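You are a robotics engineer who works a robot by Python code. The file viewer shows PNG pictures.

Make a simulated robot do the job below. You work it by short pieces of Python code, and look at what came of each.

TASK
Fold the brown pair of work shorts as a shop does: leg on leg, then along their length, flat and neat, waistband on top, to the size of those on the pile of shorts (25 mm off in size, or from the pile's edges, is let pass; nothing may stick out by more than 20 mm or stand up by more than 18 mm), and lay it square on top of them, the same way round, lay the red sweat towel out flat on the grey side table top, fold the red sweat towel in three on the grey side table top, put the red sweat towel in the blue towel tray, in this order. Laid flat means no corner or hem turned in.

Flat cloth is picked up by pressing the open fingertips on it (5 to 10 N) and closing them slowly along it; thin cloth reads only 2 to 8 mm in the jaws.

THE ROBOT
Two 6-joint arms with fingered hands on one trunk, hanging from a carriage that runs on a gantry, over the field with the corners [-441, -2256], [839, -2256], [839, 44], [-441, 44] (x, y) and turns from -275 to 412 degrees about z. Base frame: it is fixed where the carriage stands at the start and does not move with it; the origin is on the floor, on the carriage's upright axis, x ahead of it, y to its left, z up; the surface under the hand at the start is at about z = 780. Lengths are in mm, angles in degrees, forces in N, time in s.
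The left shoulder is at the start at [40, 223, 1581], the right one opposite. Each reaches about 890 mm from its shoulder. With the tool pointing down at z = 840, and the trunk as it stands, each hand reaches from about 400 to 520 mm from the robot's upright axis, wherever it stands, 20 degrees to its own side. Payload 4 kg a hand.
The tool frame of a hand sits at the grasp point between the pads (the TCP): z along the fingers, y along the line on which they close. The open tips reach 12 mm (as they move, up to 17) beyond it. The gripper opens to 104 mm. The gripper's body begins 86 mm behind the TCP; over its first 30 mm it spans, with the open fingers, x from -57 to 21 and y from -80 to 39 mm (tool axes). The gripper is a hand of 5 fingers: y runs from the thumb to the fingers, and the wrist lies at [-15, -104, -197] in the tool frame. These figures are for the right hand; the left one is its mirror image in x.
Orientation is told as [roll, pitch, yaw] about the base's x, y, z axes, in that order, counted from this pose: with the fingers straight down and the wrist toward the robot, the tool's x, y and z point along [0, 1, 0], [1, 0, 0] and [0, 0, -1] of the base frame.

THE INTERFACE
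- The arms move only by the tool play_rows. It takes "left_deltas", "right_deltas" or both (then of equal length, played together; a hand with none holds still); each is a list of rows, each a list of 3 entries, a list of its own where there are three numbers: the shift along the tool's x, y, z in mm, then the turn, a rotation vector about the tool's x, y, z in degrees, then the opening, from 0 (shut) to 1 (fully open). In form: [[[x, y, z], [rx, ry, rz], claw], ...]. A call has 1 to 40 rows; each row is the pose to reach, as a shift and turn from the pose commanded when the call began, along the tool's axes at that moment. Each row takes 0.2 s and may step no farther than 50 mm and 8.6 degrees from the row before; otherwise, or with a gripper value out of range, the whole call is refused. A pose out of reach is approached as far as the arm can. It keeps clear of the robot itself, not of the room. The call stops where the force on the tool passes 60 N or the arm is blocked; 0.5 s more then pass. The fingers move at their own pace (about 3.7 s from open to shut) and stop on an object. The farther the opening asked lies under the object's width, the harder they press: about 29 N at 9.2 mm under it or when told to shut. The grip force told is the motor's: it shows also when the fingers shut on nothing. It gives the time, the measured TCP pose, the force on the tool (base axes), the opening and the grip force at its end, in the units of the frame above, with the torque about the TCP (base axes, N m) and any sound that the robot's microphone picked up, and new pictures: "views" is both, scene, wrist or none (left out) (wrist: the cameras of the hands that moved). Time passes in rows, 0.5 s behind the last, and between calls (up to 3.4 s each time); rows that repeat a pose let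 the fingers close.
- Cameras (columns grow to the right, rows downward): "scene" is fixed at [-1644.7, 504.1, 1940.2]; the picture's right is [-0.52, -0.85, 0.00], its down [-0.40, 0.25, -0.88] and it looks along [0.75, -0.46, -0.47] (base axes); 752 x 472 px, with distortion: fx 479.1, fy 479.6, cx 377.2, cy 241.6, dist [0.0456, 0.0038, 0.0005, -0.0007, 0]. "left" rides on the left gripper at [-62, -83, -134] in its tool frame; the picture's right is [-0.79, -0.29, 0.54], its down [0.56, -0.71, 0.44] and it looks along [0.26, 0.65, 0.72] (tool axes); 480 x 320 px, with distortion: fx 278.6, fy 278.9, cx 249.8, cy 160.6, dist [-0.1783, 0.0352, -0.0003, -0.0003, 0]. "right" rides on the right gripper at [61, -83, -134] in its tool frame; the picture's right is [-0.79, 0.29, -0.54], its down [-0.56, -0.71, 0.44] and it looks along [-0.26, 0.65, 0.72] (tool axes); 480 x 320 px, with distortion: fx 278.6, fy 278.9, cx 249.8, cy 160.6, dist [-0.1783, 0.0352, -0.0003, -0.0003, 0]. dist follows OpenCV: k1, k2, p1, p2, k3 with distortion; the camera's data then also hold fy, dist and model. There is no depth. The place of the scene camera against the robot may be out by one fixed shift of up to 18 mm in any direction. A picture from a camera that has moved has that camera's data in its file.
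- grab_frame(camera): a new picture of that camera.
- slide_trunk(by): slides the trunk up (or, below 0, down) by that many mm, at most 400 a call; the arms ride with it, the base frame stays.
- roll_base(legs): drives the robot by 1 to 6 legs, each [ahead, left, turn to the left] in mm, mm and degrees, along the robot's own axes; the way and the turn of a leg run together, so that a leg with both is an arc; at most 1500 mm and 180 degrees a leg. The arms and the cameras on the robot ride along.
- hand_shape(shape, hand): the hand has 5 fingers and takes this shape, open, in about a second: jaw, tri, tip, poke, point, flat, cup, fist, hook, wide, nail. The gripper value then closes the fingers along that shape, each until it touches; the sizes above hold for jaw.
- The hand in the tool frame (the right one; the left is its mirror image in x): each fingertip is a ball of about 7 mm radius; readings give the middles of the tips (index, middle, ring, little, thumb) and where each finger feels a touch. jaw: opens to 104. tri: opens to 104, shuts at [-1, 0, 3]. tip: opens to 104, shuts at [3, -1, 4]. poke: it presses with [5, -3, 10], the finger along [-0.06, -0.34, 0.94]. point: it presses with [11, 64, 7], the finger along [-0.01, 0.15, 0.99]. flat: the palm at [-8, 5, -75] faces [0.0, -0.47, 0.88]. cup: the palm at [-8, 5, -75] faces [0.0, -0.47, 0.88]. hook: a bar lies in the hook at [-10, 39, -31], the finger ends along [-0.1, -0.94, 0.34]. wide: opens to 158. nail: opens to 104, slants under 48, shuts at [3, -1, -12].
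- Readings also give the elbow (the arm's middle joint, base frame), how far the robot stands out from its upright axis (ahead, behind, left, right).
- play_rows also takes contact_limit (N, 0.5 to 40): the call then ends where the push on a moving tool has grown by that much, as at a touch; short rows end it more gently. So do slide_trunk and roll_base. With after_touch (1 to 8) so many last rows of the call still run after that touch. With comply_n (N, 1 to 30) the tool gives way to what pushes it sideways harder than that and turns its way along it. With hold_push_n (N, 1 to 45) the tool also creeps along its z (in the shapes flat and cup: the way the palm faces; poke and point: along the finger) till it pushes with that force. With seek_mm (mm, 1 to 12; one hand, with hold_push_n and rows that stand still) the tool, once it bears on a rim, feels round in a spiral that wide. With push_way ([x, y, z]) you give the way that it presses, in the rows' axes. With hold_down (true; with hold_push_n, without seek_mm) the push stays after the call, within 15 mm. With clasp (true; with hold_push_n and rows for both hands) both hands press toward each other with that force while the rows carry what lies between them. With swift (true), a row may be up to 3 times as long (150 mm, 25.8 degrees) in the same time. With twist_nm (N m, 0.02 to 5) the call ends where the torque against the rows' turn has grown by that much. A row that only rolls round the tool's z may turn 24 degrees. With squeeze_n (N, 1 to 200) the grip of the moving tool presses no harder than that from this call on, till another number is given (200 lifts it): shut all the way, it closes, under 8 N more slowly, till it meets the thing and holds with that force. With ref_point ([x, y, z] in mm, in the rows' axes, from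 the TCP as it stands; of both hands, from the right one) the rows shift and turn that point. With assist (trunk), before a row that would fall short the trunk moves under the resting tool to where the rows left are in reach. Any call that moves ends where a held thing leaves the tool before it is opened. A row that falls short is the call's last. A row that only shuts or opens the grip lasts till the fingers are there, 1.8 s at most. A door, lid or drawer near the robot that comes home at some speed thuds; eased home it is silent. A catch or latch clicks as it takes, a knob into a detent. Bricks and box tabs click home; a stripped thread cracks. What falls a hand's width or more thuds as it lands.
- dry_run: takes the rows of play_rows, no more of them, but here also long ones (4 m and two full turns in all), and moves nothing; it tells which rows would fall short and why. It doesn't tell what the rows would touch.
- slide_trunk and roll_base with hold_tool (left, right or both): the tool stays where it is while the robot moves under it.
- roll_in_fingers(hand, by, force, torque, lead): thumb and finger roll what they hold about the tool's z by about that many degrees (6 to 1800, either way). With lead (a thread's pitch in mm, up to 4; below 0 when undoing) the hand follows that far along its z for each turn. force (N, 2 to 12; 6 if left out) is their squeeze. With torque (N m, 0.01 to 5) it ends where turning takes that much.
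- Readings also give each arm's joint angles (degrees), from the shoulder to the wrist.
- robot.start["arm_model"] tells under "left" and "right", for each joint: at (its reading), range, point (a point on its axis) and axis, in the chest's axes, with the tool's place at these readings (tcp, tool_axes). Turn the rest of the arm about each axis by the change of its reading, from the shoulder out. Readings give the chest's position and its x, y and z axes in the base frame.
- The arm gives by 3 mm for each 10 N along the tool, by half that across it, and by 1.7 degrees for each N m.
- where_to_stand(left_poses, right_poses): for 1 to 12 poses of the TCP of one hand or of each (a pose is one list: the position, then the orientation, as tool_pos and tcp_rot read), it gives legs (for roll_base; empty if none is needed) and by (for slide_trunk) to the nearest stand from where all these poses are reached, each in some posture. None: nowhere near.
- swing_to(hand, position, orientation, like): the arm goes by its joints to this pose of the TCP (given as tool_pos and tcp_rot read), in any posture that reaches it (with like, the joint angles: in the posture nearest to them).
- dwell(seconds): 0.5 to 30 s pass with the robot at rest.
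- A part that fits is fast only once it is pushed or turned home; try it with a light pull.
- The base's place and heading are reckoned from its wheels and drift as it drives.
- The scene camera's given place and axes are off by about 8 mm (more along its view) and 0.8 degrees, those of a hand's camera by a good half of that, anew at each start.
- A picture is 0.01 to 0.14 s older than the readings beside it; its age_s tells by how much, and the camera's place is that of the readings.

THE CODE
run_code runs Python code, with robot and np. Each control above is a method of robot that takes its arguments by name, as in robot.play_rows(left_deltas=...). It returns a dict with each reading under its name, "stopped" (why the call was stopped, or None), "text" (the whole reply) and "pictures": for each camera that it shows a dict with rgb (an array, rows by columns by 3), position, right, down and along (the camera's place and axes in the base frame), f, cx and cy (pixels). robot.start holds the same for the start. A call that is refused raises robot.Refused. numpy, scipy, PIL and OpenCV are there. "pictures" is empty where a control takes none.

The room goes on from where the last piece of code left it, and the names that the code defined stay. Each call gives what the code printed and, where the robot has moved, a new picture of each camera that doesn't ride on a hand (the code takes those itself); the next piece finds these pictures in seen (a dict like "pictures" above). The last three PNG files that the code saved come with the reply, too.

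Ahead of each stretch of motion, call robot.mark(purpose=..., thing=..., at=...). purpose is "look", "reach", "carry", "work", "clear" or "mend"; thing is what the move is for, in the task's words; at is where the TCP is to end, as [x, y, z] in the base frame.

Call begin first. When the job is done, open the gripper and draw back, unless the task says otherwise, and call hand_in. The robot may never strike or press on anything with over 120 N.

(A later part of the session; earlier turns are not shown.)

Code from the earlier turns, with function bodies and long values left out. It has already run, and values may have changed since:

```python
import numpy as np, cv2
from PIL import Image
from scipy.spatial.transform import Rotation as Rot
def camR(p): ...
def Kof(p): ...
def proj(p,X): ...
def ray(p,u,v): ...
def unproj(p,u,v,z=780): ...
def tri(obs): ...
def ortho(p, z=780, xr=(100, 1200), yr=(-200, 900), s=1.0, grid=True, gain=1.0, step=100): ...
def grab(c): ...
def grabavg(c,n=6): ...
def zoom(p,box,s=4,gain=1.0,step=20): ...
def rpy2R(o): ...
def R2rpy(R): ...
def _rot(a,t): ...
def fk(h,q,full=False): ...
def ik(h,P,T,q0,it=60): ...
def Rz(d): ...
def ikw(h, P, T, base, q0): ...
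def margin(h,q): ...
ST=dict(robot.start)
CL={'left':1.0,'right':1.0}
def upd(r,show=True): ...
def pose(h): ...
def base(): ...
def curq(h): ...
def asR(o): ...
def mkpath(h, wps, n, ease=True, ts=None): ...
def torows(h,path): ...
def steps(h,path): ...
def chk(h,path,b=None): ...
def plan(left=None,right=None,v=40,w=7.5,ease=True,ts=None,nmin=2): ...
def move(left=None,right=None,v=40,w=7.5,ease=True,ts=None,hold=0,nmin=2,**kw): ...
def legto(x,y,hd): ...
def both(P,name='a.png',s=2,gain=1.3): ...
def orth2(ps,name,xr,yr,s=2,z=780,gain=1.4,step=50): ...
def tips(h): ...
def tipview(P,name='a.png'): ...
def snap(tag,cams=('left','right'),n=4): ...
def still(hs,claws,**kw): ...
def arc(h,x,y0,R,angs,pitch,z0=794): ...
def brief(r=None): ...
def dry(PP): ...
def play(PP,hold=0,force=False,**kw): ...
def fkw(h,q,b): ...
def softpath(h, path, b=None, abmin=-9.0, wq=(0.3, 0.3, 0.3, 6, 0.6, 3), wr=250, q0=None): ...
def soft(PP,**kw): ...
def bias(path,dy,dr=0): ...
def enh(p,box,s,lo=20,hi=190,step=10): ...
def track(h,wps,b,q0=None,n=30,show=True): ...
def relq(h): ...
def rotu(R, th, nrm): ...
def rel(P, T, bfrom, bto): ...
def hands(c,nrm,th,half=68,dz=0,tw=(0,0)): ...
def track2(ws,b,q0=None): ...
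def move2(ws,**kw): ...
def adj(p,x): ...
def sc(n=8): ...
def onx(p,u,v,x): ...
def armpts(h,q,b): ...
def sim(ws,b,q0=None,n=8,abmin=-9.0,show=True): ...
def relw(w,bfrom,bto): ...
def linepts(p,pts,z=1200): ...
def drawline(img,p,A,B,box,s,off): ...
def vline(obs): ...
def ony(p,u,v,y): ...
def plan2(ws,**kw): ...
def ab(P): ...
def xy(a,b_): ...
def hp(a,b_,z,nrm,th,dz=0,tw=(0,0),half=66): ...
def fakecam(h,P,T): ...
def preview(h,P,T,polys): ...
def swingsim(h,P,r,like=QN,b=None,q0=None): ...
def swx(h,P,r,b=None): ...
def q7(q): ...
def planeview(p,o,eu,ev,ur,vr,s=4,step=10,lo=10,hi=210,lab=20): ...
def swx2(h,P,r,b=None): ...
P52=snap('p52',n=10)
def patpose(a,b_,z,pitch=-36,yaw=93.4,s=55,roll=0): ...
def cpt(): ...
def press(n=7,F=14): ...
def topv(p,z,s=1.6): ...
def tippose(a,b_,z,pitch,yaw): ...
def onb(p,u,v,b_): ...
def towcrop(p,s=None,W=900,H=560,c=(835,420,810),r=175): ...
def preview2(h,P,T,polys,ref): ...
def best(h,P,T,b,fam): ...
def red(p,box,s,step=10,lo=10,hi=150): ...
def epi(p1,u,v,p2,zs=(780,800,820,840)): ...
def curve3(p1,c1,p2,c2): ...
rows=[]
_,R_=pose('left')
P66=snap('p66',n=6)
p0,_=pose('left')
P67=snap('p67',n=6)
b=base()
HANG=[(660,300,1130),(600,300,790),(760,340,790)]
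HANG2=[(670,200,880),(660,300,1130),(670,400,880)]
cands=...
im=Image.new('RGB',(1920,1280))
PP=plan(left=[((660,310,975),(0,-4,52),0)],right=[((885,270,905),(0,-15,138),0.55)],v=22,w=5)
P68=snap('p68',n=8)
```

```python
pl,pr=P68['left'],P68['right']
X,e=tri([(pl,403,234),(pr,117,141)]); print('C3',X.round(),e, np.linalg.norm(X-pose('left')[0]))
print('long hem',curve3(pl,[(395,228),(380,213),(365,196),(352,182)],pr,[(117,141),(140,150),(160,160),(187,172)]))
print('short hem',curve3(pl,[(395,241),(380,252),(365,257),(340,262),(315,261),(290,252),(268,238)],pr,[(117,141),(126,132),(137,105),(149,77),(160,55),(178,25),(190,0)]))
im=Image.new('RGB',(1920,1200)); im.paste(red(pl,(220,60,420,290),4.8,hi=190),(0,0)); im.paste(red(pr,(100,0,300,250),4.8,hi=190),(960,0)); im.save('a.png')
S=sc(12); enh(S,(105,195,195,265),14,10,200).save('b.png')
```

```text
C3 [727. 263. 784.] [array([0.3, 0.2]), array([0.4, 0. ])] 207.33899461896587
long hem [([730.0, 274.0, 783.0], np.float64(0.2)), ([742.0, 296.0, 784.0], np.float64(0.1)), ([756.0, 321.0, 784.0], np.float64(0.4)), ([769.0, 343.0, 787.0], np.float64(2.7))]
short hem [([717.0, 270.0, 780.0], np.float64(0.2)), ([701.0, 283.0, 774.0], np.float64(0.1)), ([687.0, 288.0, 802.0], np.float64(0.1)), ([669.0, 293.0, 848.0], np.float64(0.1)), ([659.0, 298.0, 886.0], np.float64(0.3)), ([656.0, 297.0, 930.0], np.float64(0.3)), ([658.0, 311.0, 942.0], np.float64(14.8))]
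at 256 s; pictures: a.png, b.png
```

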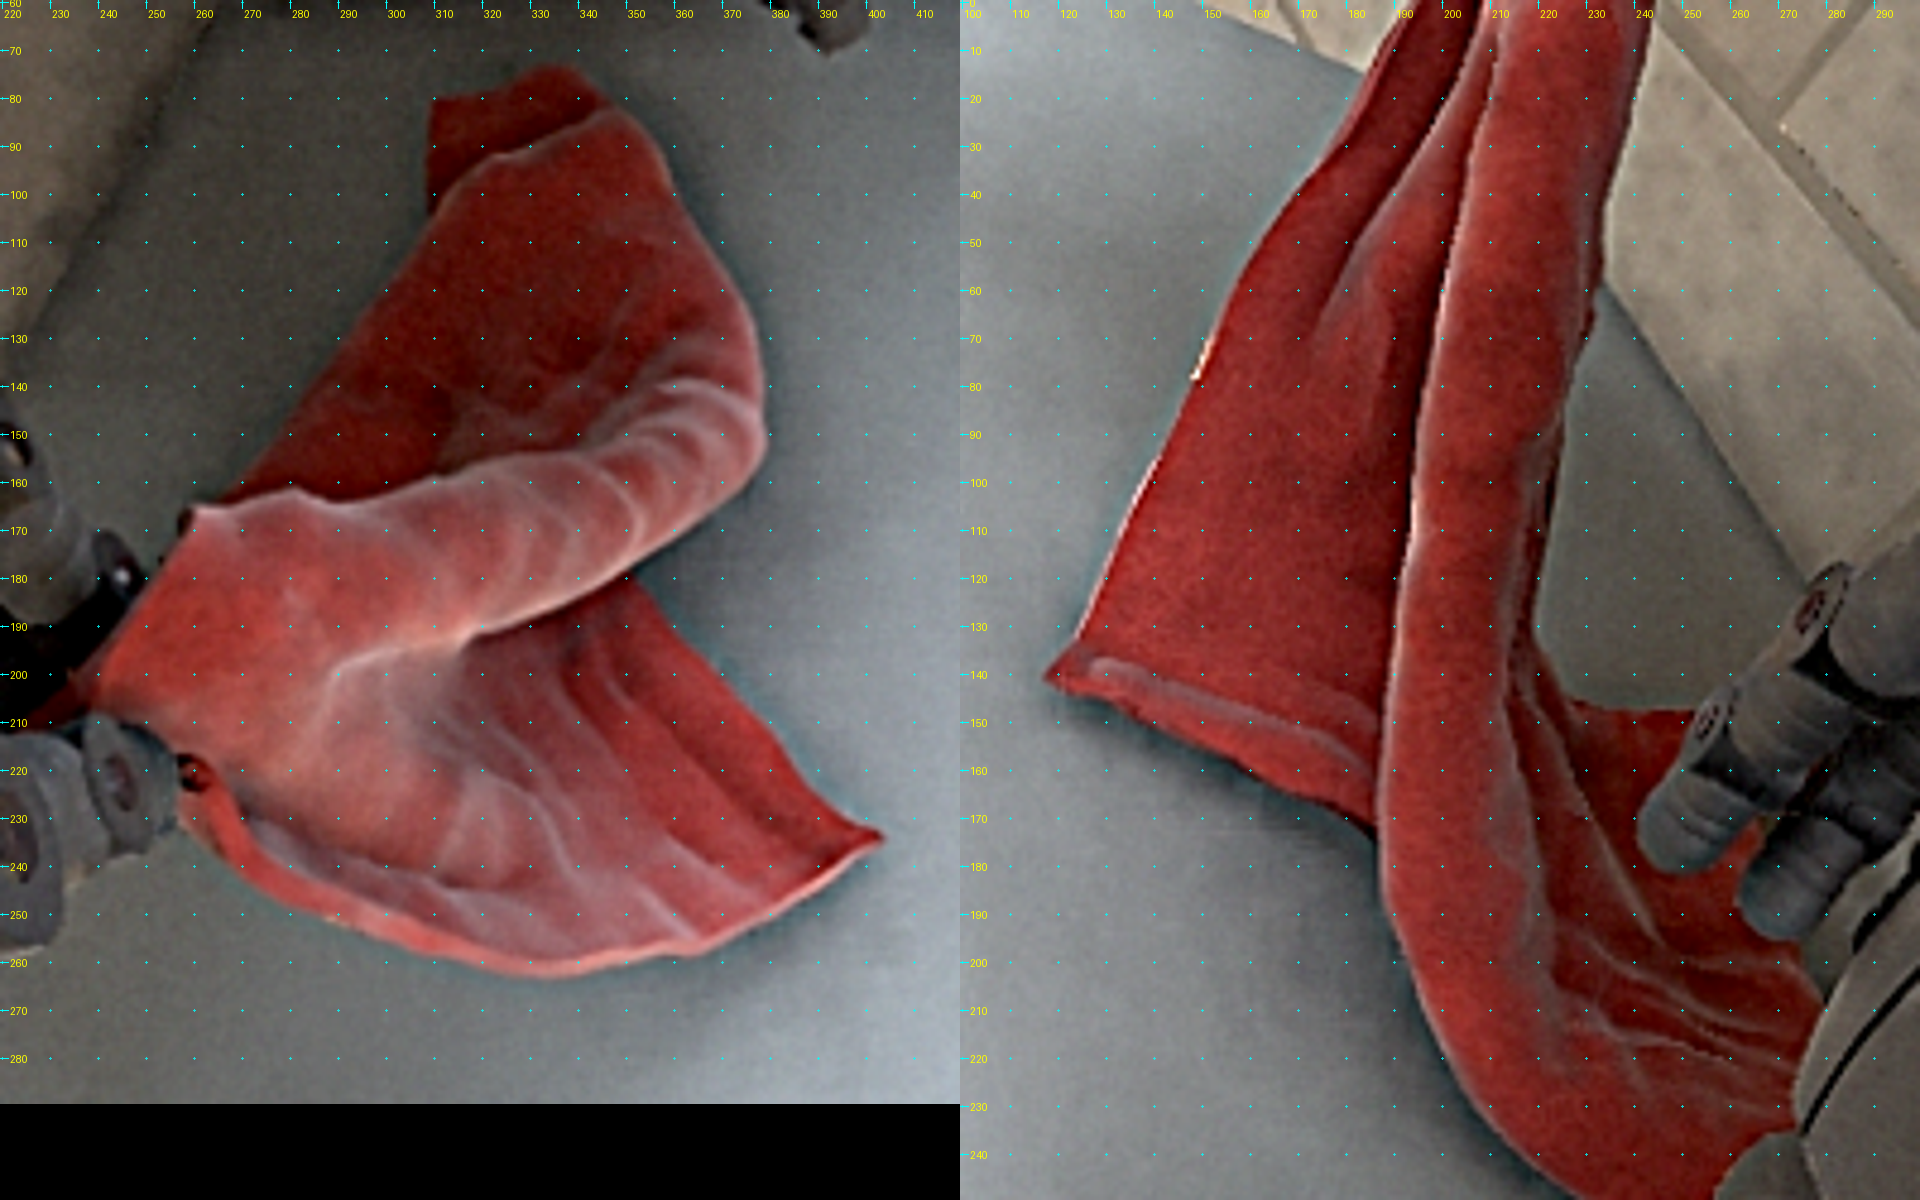

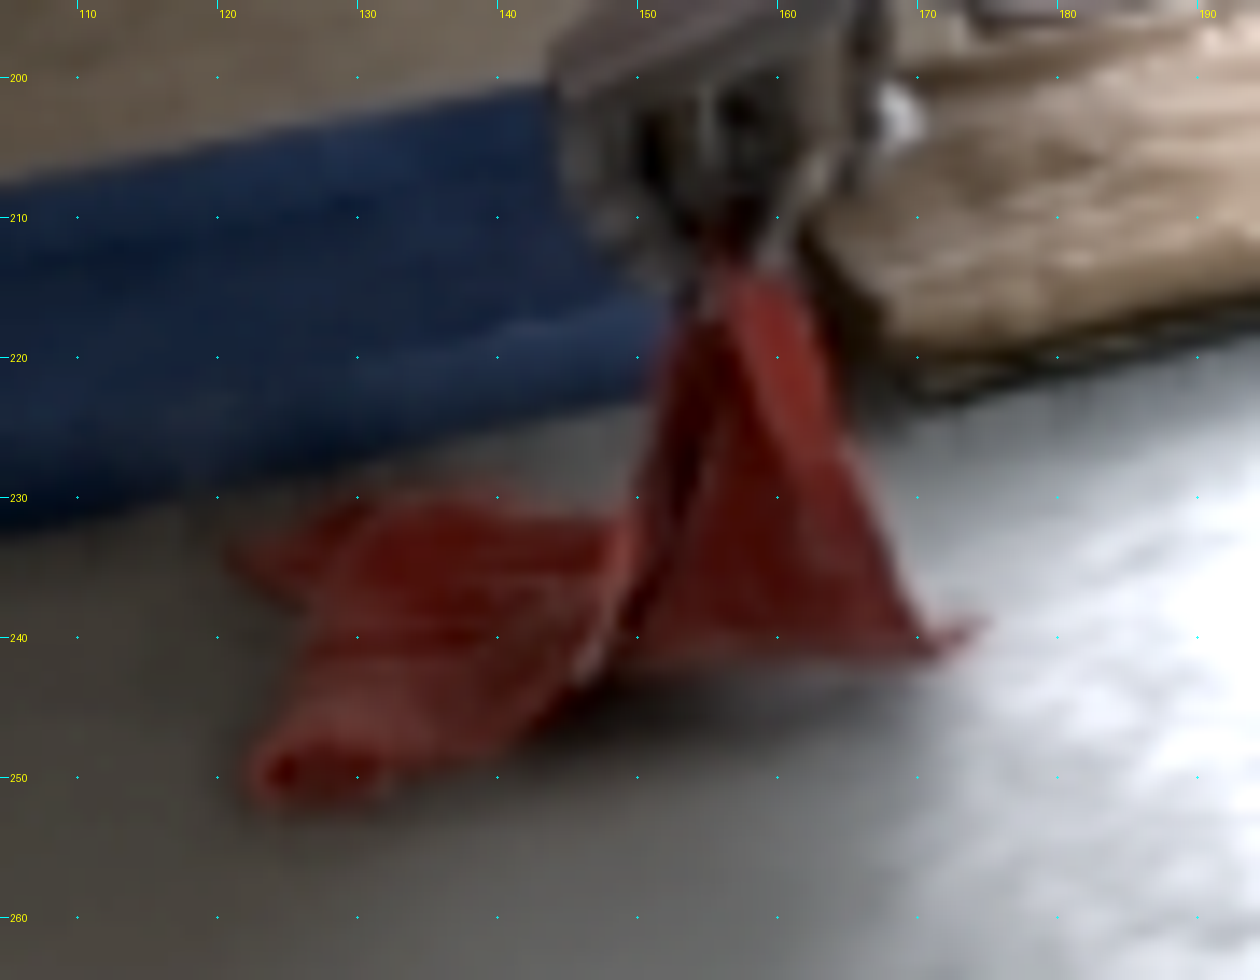

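```python
robot.mark(purpose='carry',thing='red sweat towel',at=[590,335,885])
PP=plan(left=[((625,322,915),(0,0,52),0),((590,335,885),(0,0,52),0)],right=[((860,255,885),(0,0,128),0.38)],v=20,w=5); print(len(PP['left']),dry(PP))
r=play(PP)
robot.mark(purpose='reach',thing='red sweat towel',at=[770,255,885])
r=upd(robot.roll_base(legs=[legto(675,-70,90)],hold_tool='left'))
P69=snap('p69',n=8); both(P69,'b.png',gain=1.6)
```

```text
8 []
t 258.3 stopped None base [771.2, -66.9, 89.9] chest [770.3, -63.8, 1441.1]
  left [590.9, 335.8, 885.1] [0.1, -0.1, 51.9] F [0.1, 0.2, 0.4] w 1.2 g 28.7 q [-8.7, 14.7, 0.0, 94.6, -140.0, 57.2, 134.5]
  right [859.2, 254.7, 885.2] [0.3, 0.2, 127.7] F [-0.4, 0.0, -0.5] w 39.2 g 0.0 q [-22.2, -0.3, 0.0, 107.4, -154.3, 57.5, 133.8]
t 261.1 stopped None base [675.4, -71.7, 90.0] chest [675.0, -70.1, 1441.1]
  left [591.5, 335.6, 884.3] [0.1, -0.1, 51.9] F [-0.3, 0.3, 0.4] w 1.2 g 28.9 q [-7.7, -1.2, 0.0, 95.6, -155.7, 59.7, 134.2]
  right [763.8, 248.4, 885.2] [0.3, 0.1, 127.7] F [-0.6, -0.4, -0.2] w 39.2 g 0.0 q [-22.2, -0.3, 0.0, 107.4, -154.3, 57.5, 133.7]
at 261 s; pictures: scene, b.png
```

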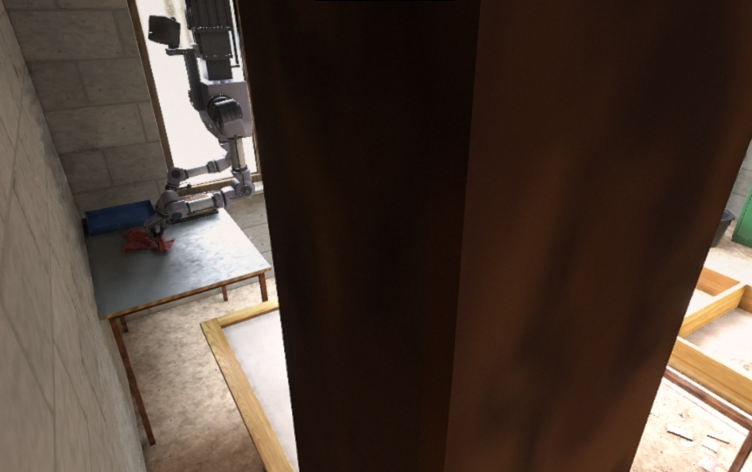

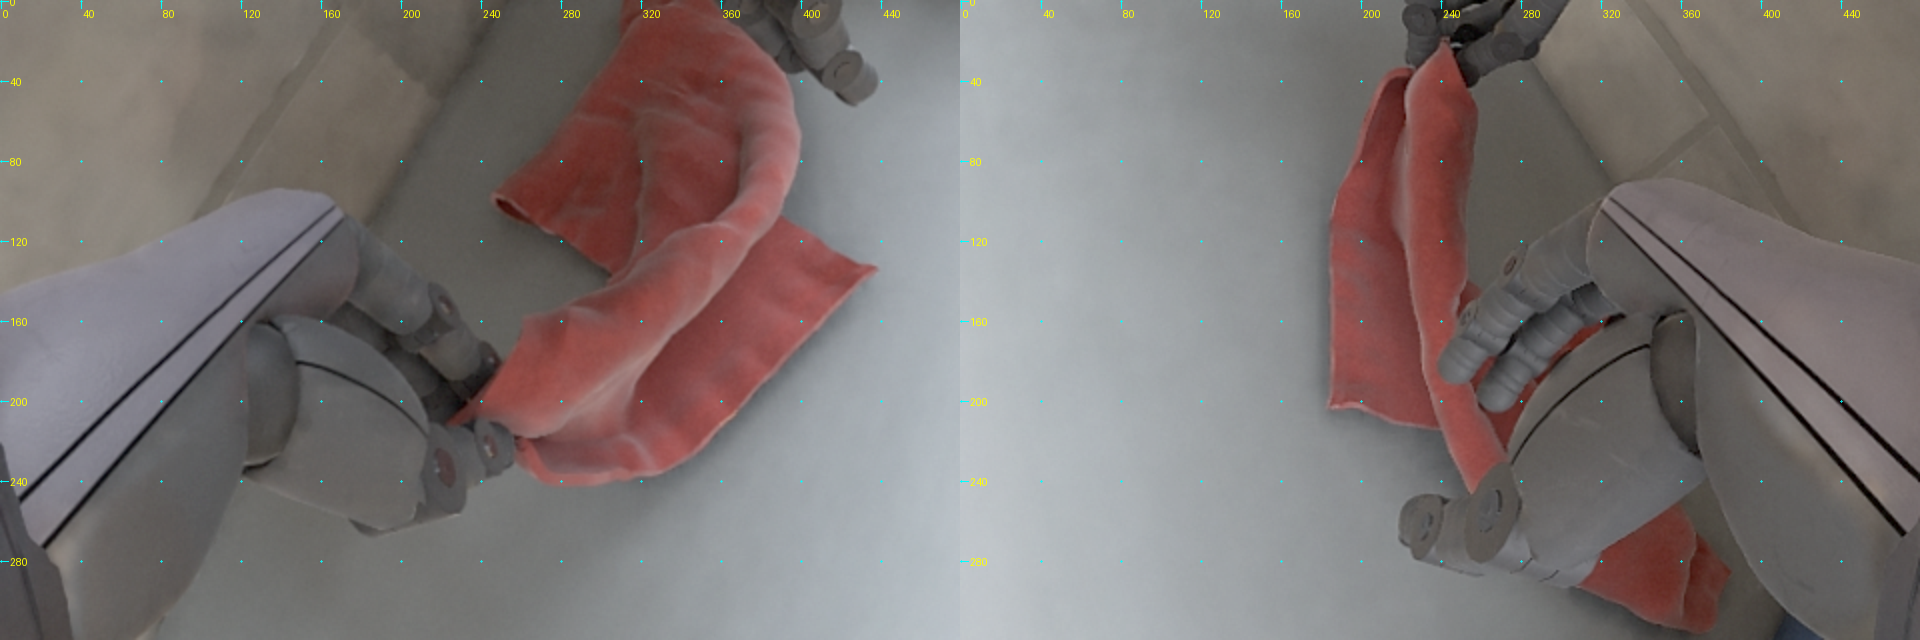

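```python
pl,pr=P69['left'],P69['right']
X,e=tri([(pl,439,133),(pr,184,203)]); print('C3',X.round(),e)
print('short',[unproj(pl,*uv,783).round() for uv in ((420,152),(390,181),(360,213))],[unproj(pr,*uv,780).round() for uv in ((185,180),(185,150),(185,120))])
print('long',[unproj(pl,*uv,783).round() for uv in ((420,127),(405,117),(390,108))],[unproj(pr,*uv,780).round() for uv in ((200,205),(220,211),(238,213))])
print('roll front',[unproj(pr,*uv,z).round() for uv in ((230,170),(238,213)) for z in (800,815,830)])
print('roll',[unproj(pl,*uv,z).round() for uv in ((390,108),(370,130),(350,155)) for z in (800,815)])
orth2([pl,pr],'a.png',(580,900),(220,520),s=3,z=783,gain=1.7,step=20)
```

```text
C3 [726. 263. 787.] [array([-0.2, -0.2]), array([-0.2,  0. ])]
short [array([707., 274., 783.]), array([675., 291., 783.]), array([640., 305., 783.])] [array([703., 278., 780.]), array([672., 292., 780.]), array([637., 308., 780.])]
long [array([731., 280., 783.]), array([739., 296., 783.]), array([747., 313., 783.])] [array([732., 281., 780.]), array([745., 299., 780.]), array([754., 318., 780.])]
roll front [array([713., 319., 800.]), array([716., 307., 815.]), array([720., 295., 830.]), array([756., 304., 800.]), array([756., 293., 815.]), array([757., 282., 830.])]
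roll [array([736., 307., 800.]), array([726., 301., 815.]), array([711., 318., 800.]), array([702., 312., 815.]), array([683., 327., 800.]), array([677., 320., 815.])]
at 261 s; pictures: a.png
```

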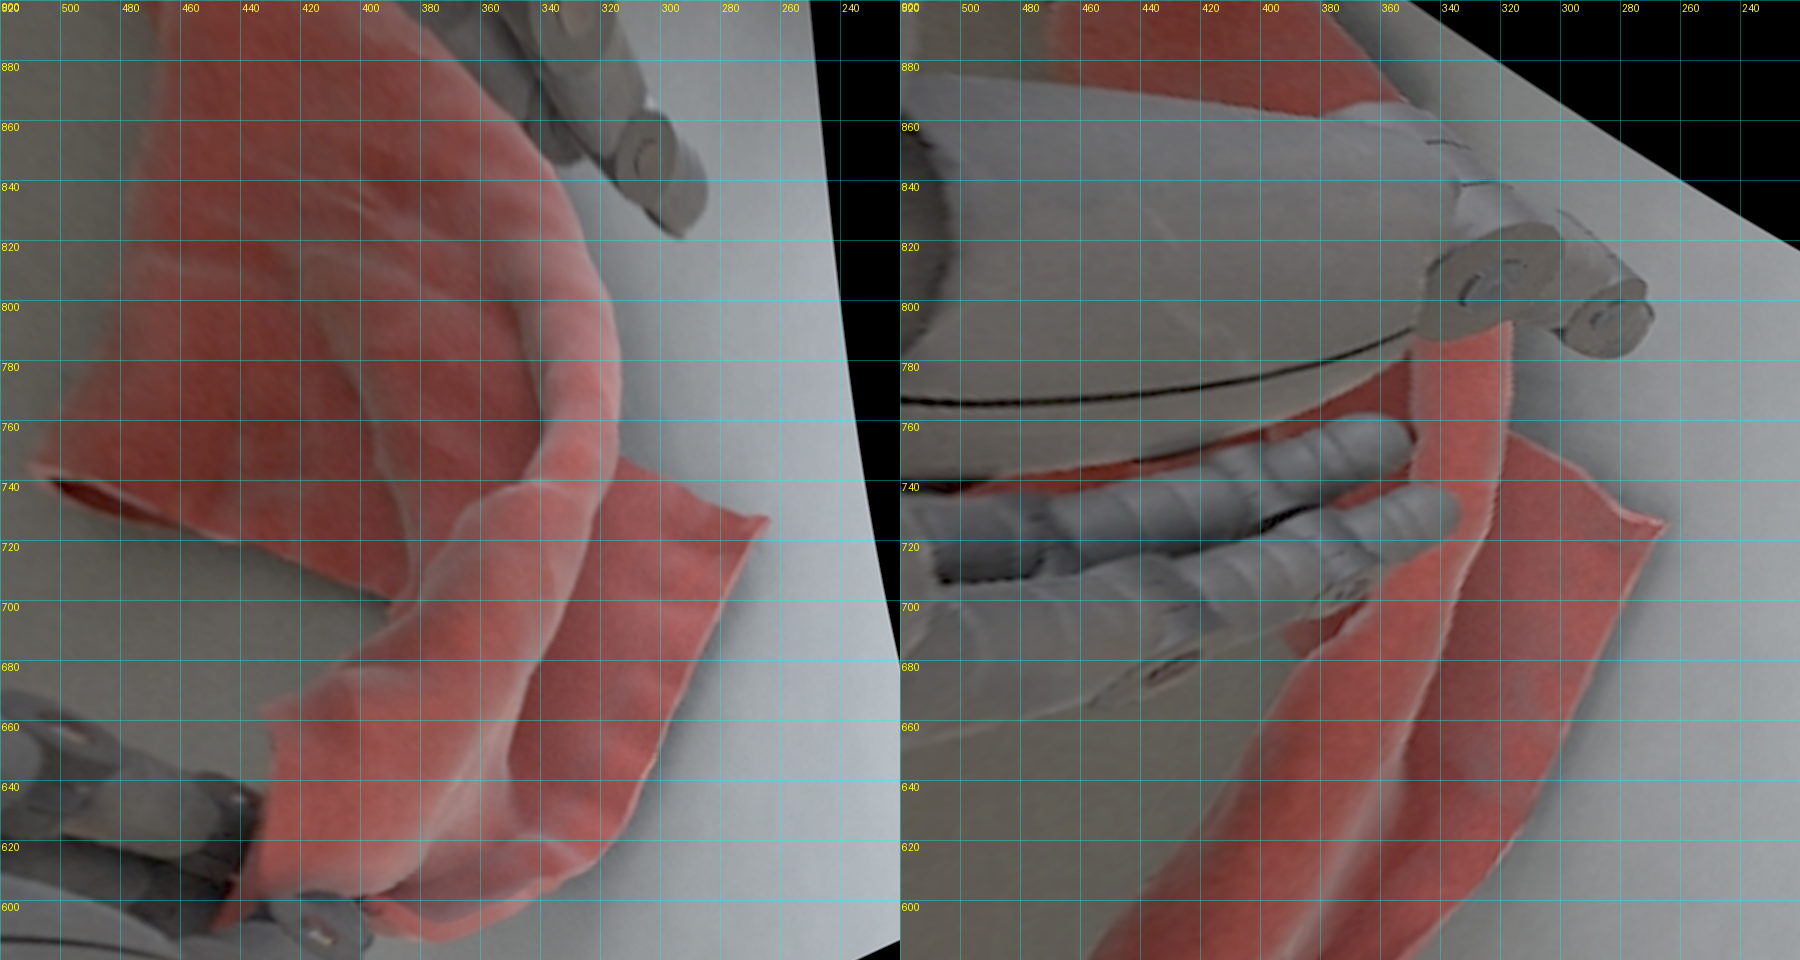

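```python
G3=np.array([705.,289,795]); yaw=143
robot.mark(purpose='reach',thing='red sweat towel',at=[float(x) for x in G3])
PP=plan(right=[(G3+[8,-10,30],(0,0,yaw),0.33),(G3,(0,0,yaw),0.33)],v=20,w=5); print(len(PP['right']),dry(PP),chk('right',PP['right']))
r=play(PP); print(tips('right').round())
P70=snap('p70',n=6)
im=Image.new('RGB',(1920,1000)); im.paste(red(P70['left'],(310,50,470,215),6,hi=190),(0,0)); im.paste(red(P70['right'],(170,130,330,295),6,hi=190),(960,0)); im.save('a.png')
```

```text
8 [] (10, np.float64(0.1))
t 263.2 stopped None base [675.3, -71.7, 90.0] chest [675.1, -70.3, 1441.2]
  left [591.6, 335.3, 883.9] [0.1, -0.1, 51.9] F [0.2, 0.1, -0.5] w 1.2 g 29.0 q [-7.8, -1.2, 0.0, 95.5, -155.7, 59.6, 134.2]
  right [704.8, 289.6, 797.0] [-0.1, -0.2, 143.0] F [-0.8, -0.9, 4.5] w 34.8 g 0.2 q [-8.5, -6.5, 0.0, 77.1, -149.0, 50.1, 108.4]
[[681. 297. 793.]
 [691. 312. 793.]
 [702. 326. 797.]
 [713. 344. 809.]
 [727. 274. 795.]]
at 263 s; pictures: scene, a.png
```

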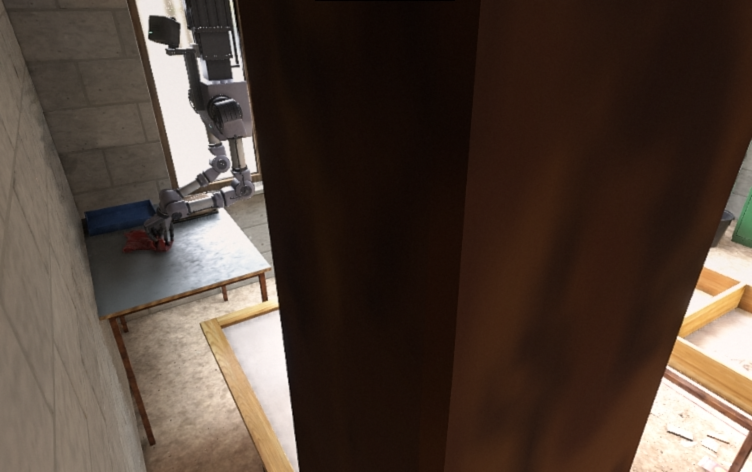

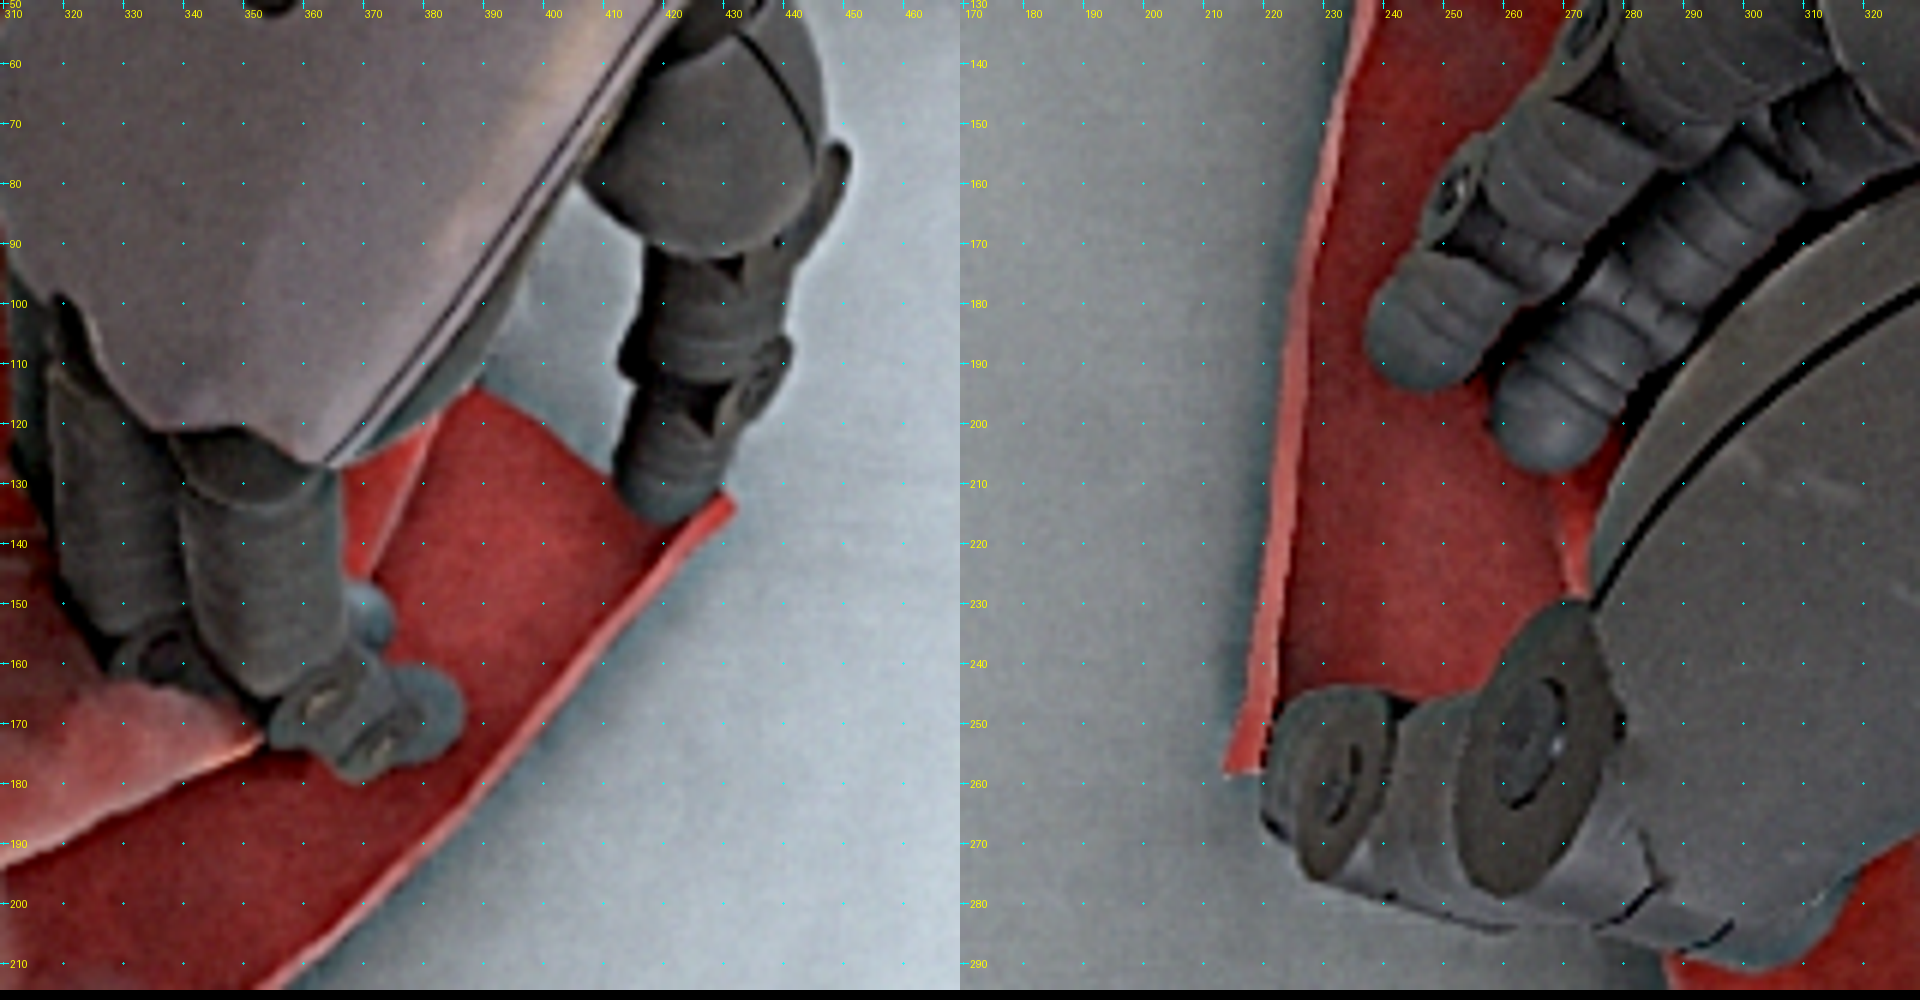

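```python
robot.mark(purpose='work',thing='red sweat towel',at=[702,291,795])
rows=[[[0,2,0],[0,-4,0],0.33],[[0,4,0],[0,-8,0],0.33]]+[[[0,4,0],[0,-8,0],0.33]]*3
Rt=pose('right')[1]@Rot.from_rotvec([-2,-8,0],degrees=True).as_matrix(); Rt2=pose('right')[1]@Rot.from_rotvec([2,-8,0],degrees=True).as_matrix()
T_=np.array(ST['right_fingertips']); print((T_@Rt.T)[:,2].round(1),(T_@Rt2.T)[:,2].round(1))
sx=-2 if (T_@Rt.T)[4,2]<(T_@Rt2.T)[4,2] else 2
rows=[[[0,2,0],[sx/2,-4,0],0.33]]+[[[0,4,0],[sx,-8,0],0.33]]*4
r=upd(robot.play_rows(right_deltas=rows,hold_push_n=8)); print(tips('right').round(1)); print([l for l in r['text'].split('\n') if 'touch' in l])
P71=snap('p71',n=6)
im=Image.new('RGB',(1920,1000)); im.paste(red(P71['left'],(310,50,470,215),6,hi=190),(0,0)); im.paste(red(P71['right'],(170,130,330,295),6,hi=190),(960,0)); im.save('a.png')
```

```text
[-3.9 -1.8  5.1 20.  -3. ] [-5.6 -3.5  3.5 18.2 -1.1]
t 264.7 stopped None base [675.3, -71.7, 90.0] chest [675.2, -70.3, 1441.1]
  left [591.7, 335.4, 884.0] [0.1, -0.1, 51.9] F [0.4, 0.7, -0.1] w 1.2 g 29.7 q [-7.7, -1.2, 0.0, 95.6, -155.6, 59.6, 134.2]
  right [702.0, 292.3, 794.3] [-8.1, -2.0, 143.3] F [0.2, -2.5, 7.7] w 35.2 g 0.1 q [-11.8, -8.6, 0.0, 78.2, -149.9, 41.6, 101.9]
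[[678.2 300.4 790.3]
 [688.8 315.2 792.4]
 [699.2 329.4 798.6]
 [709.2 344.4 814.2]
 [723.9 276.7 791.4]]
[]
at 265 s; pictures: scene, a.png
```

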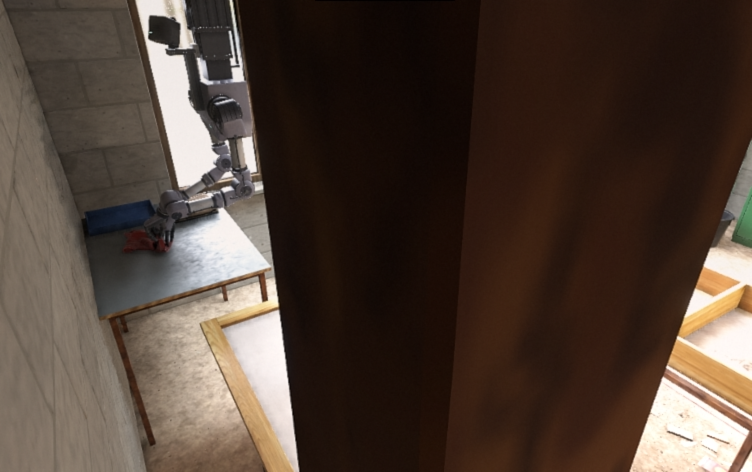

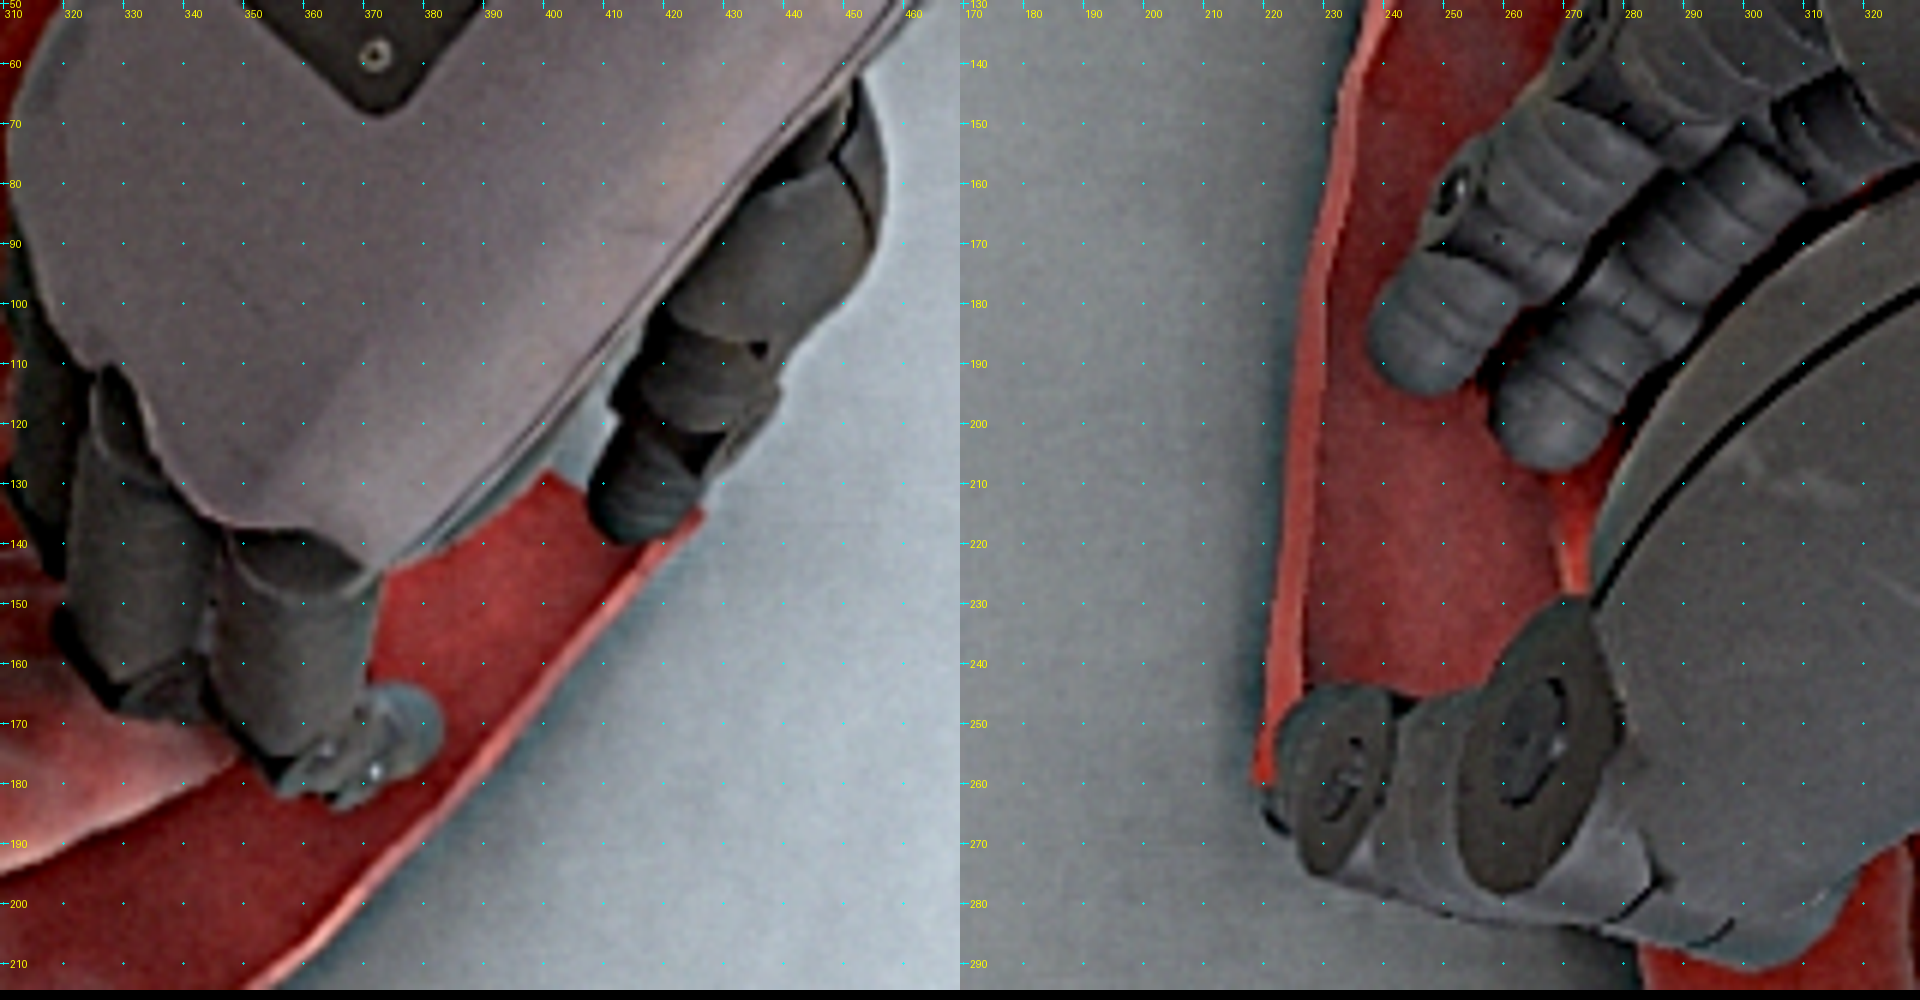

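```python
r=still(['right'],[0.29,0.25,0.21,0.17,0.13,0.09,0.05,0,0],hold_push_n=8)
P72=snap('p72',n=4)
p0,_=pose('right')
robot.mark(purpose='carry',thing='red sweat towel',at=[725,275,845])
PP=plan(right=[(p0+[4,-3,18],(-4,-1,143),0),((725,275,845),(0,0,143),0)],v=16,w=5); print(len(PP['right']),dry(PP))
r=play(PP)
P73=snap('p73',n=6)
im=Image.new('RGB',(1920,1900)); im.paste(red(P72['left'],(310,50,470,210),6,hi=190),(0,0)); im.paste(red(P72['right'],(170,130,330,290),6,hi=190),(960,0))
im.paste(red(P73['left'],(240,20,480,260),4,hi=190),(0,960)); im.paste(red(P73['right'],(120,60,360,300),4,hi=190),(960,960)); im.save('a.png')
```

```text
t 268.6 stopped None base [675.3, -71.7, 90.0] chest [674.8, -69.9, 1441.1]
  left [591.2, 336.0, 884.2] [0.2, -0.1, 51.9] F [0.6, 0.4, -0.4] w 1.2 g 28.7 q [-7.8, -1.2, 0.0, 95.6, -155.7, 59.6, 134.2]
  right [701.0, 293.8, 793.9] [-8.1, -2.3, 143.3] F [-2.9, -0.5, 8.4] w 6.8 g 29.4 q [-11.7, -8.6, 0.0, 77.8, -149.3, 41.3, 101.4]
6 []
t 270.3 stopped None base [675.3, -71.7, 90.0] chest [675.0, -70.2, 1441.1]
  left [591.4, 335.6, 884.4] [0.1, -0.1, 51.9] F [-0.1, 0.4, 0.4] w 1.2 g 29.1 q [-7.7, -1.2, 0.0, 95.6, -155.6, 59.7, 134.2]
  right [725.8, 272.7, 841.5] [0.2, 0.5, 142.9] F [-0.5, 0.0, -0.6] w 2.8 g 29.0 q [-13.4, -4.4, 0.0, 91.2, -150.6, 58.8, 114.2]
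at 271 s; pictures: scene, a.png
```

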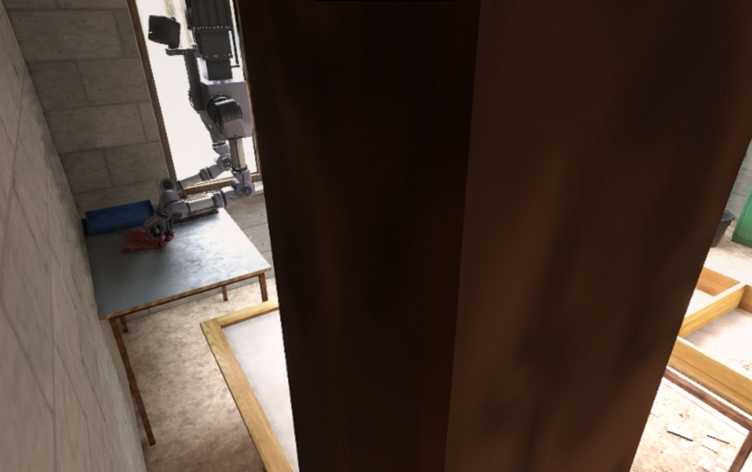

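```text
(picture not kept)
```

```python
b=base()
for z in (1000,1080):
    track('left',[((585,345,z),(0,-8,48))],b); track('right',[((765,345,z),(0,-10,158))],b)
print(ST['trunk travel left (down, up)'])
```

```text
left [ 585.  345. 1000.] [ 0. -8. 48.] q [  -6.3    4.5  112.1 -146.4   70.9  138.8] err 0.0 min|q5| 60 minab -1 dq 1
right [ 765.  345. 1000.] [  0. -10. 158.] q [   1.5    8.2  100.3 -128.9   81.5  114.7] err 0.1 min|q5| 60 minab -4 dq 1
left [ 585.  345. 1080.] [ 0. -8. 48.] q [  -0.2    5.9  122.5 -146.9   84.6  148.2] err 0.1 min|q5| 61 minab -1 dq 1
right [ 765.  345. 1080.] [  0. -10. 158.] q [   6.7    9.8  110.1 -127.9   91.2  126.3] err 0.1 min|q5| 60 minab -4 dq 1
[-614.0, 186.0]
at 271 s; pictures: none, as the robot has not moved
```

```python
robot.mark(purpose='carry',thing='red sweat towel',at=[765,345,1240])
PP=plan(left=[((587,340,960),(0,-3,50),0),((585,345,1070),(0,-8,48),0)],right=[((752,310,950),(0,-4,150),0),((765,345,1070),(0,-10,158),0)],v=28,w=5,ts=[1,2]); print(len(PP['left']),dry(PP))
r=play(PP)
r=upd(robot.slide_trunk(by=170))
P74=snap('p74',n=6); both(P74,'b.png',gain=1.6)
S=sc(12); enh(S,(90,130,230,280),7,10,200).save('a.png')
```

```text
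12 []
t 274.0 stopped None base [675.3, -71.7, 90.0] chest [675.0, -70.2, 1441.1]
  left [584.6, 345.5, 1069.5] [0.1, -7.9, 48.0] F [0.9, 0.7, 0.3] w 1.2 g 28.7 q [-1.1, 5.6, 0.0, 121.3, -147.2, 82.9, 146.8]
  right [765.5, 344.2, 1070.2] [0.1, -10.1, 157.7] F [-1.3, 0.4, -0.6] w 2.8 g 29.0 q [5.6, 9.9, 0.0, 109.4, -127.9, 89.7, 125.3]
t 276.7 stopped None base [675.3, -71.7, 90.0] chest [675.0, -70.2, 1611.2]
  left [584.8, 345.5, 1239.5] [0.1, -7.9, 48.0] F [0.9, 0.5, 0.1] w 1.2 g 29.0 q [-1.1, 5.6, 0.0, 121.3, -147.2, 82.8, 146.8]
  right [765.7, 344.1, 1239.8] [0.1, -10.0, 157.7] F [-1.1, 0.0, -1.2] w 2.8 g 29.2 q [5.6, 10.0, 0.0, 109.3, -127.9, 89.6, 125.2]
at 279 s; pictures: scene, b.png, a.png
```

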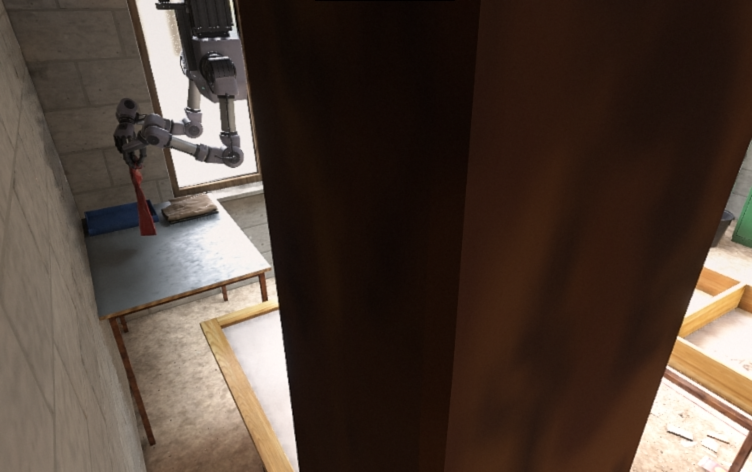

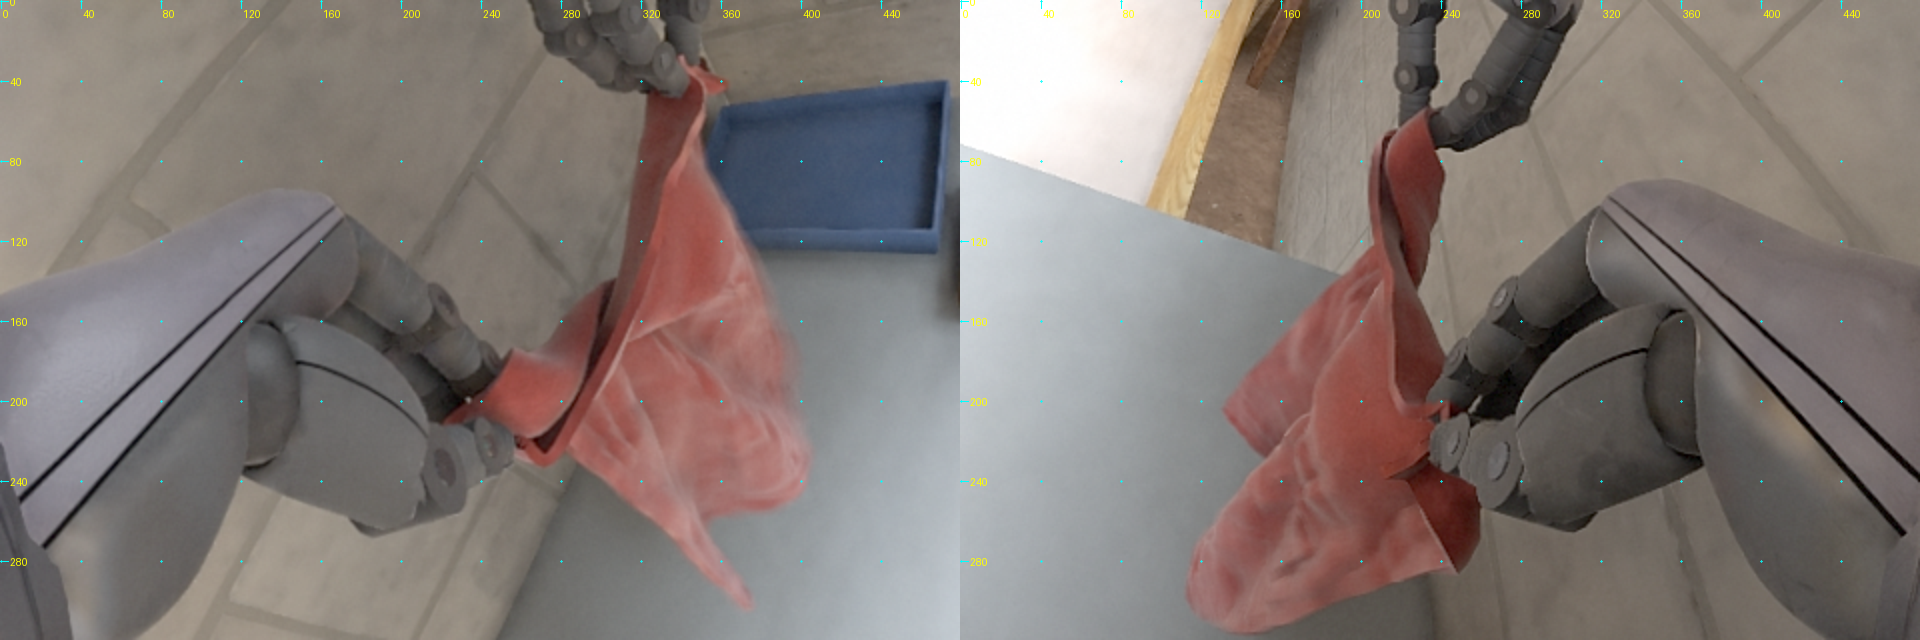

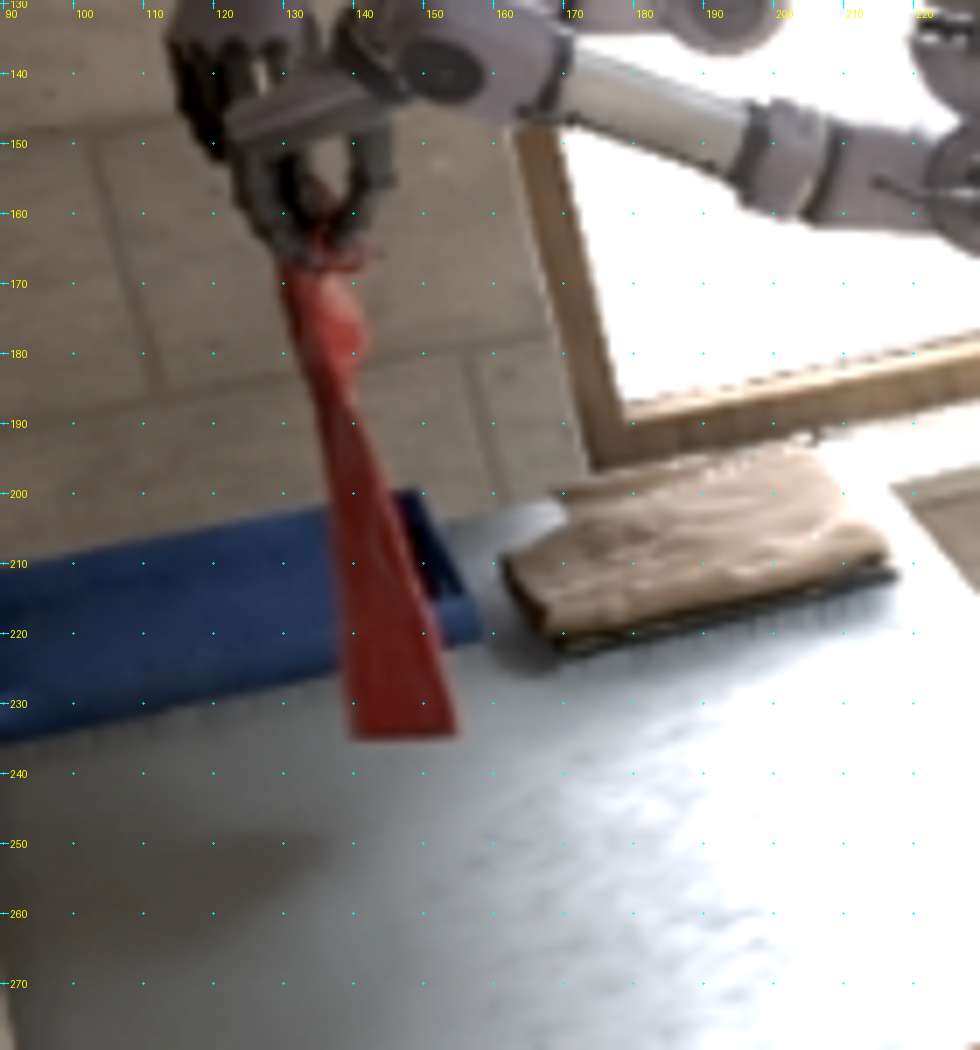

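```python
P74=snap('p74',n=4); pl,pr=P74['left'],P74['right']; S=sc(6)
im=Image.new('RGB',(1920,1200)); im.paste(red(pl,(230,80,430,320),4.8,hi=200),(0,0)); im.paste(red(pr,(90,80,290,320),4.8,hi=200),(960,0)); im.save('a.png')
X,e=tri([(pl,374,303),(pr,131,205)]); print('C1',X.round(),e, proj(S,X))
z=X[2]
print([unproj(pl,*uv,z).round() for uv in ((374,303),(360,275),(353,259),(385,253),(400,245),(404,228),(395,190))])
print([unproj(pr,*uv,z).round() for uv in ((131,205),(150,228),(125,262),(113,295),(135,315),(170,305),(210,292),(248,285))])
```

```text
C1 [585. 352. 903.] [array([-0.4, -0.1]), array([-0.4, -0. ])] [[154.6 234.2]]
[array([585., 351., 903.]), array([617., 388., 903.]), array([638., 409., 903.]), array([663., 362., 903.]), array([682., 343., 903.]), array([711., 345., 903.]), array([774., 378., 903.])]
[array([585., 353., 903.]), array([622., 391., 903.]), array([689., 353., 903.]), array([743., 339., 903.]), array([770., 375., 903.]), array([752., 431., 903.]), array([727., 507., 903.]), array([711., 594., 903.])]
at 280 s; pictures: a.png
```

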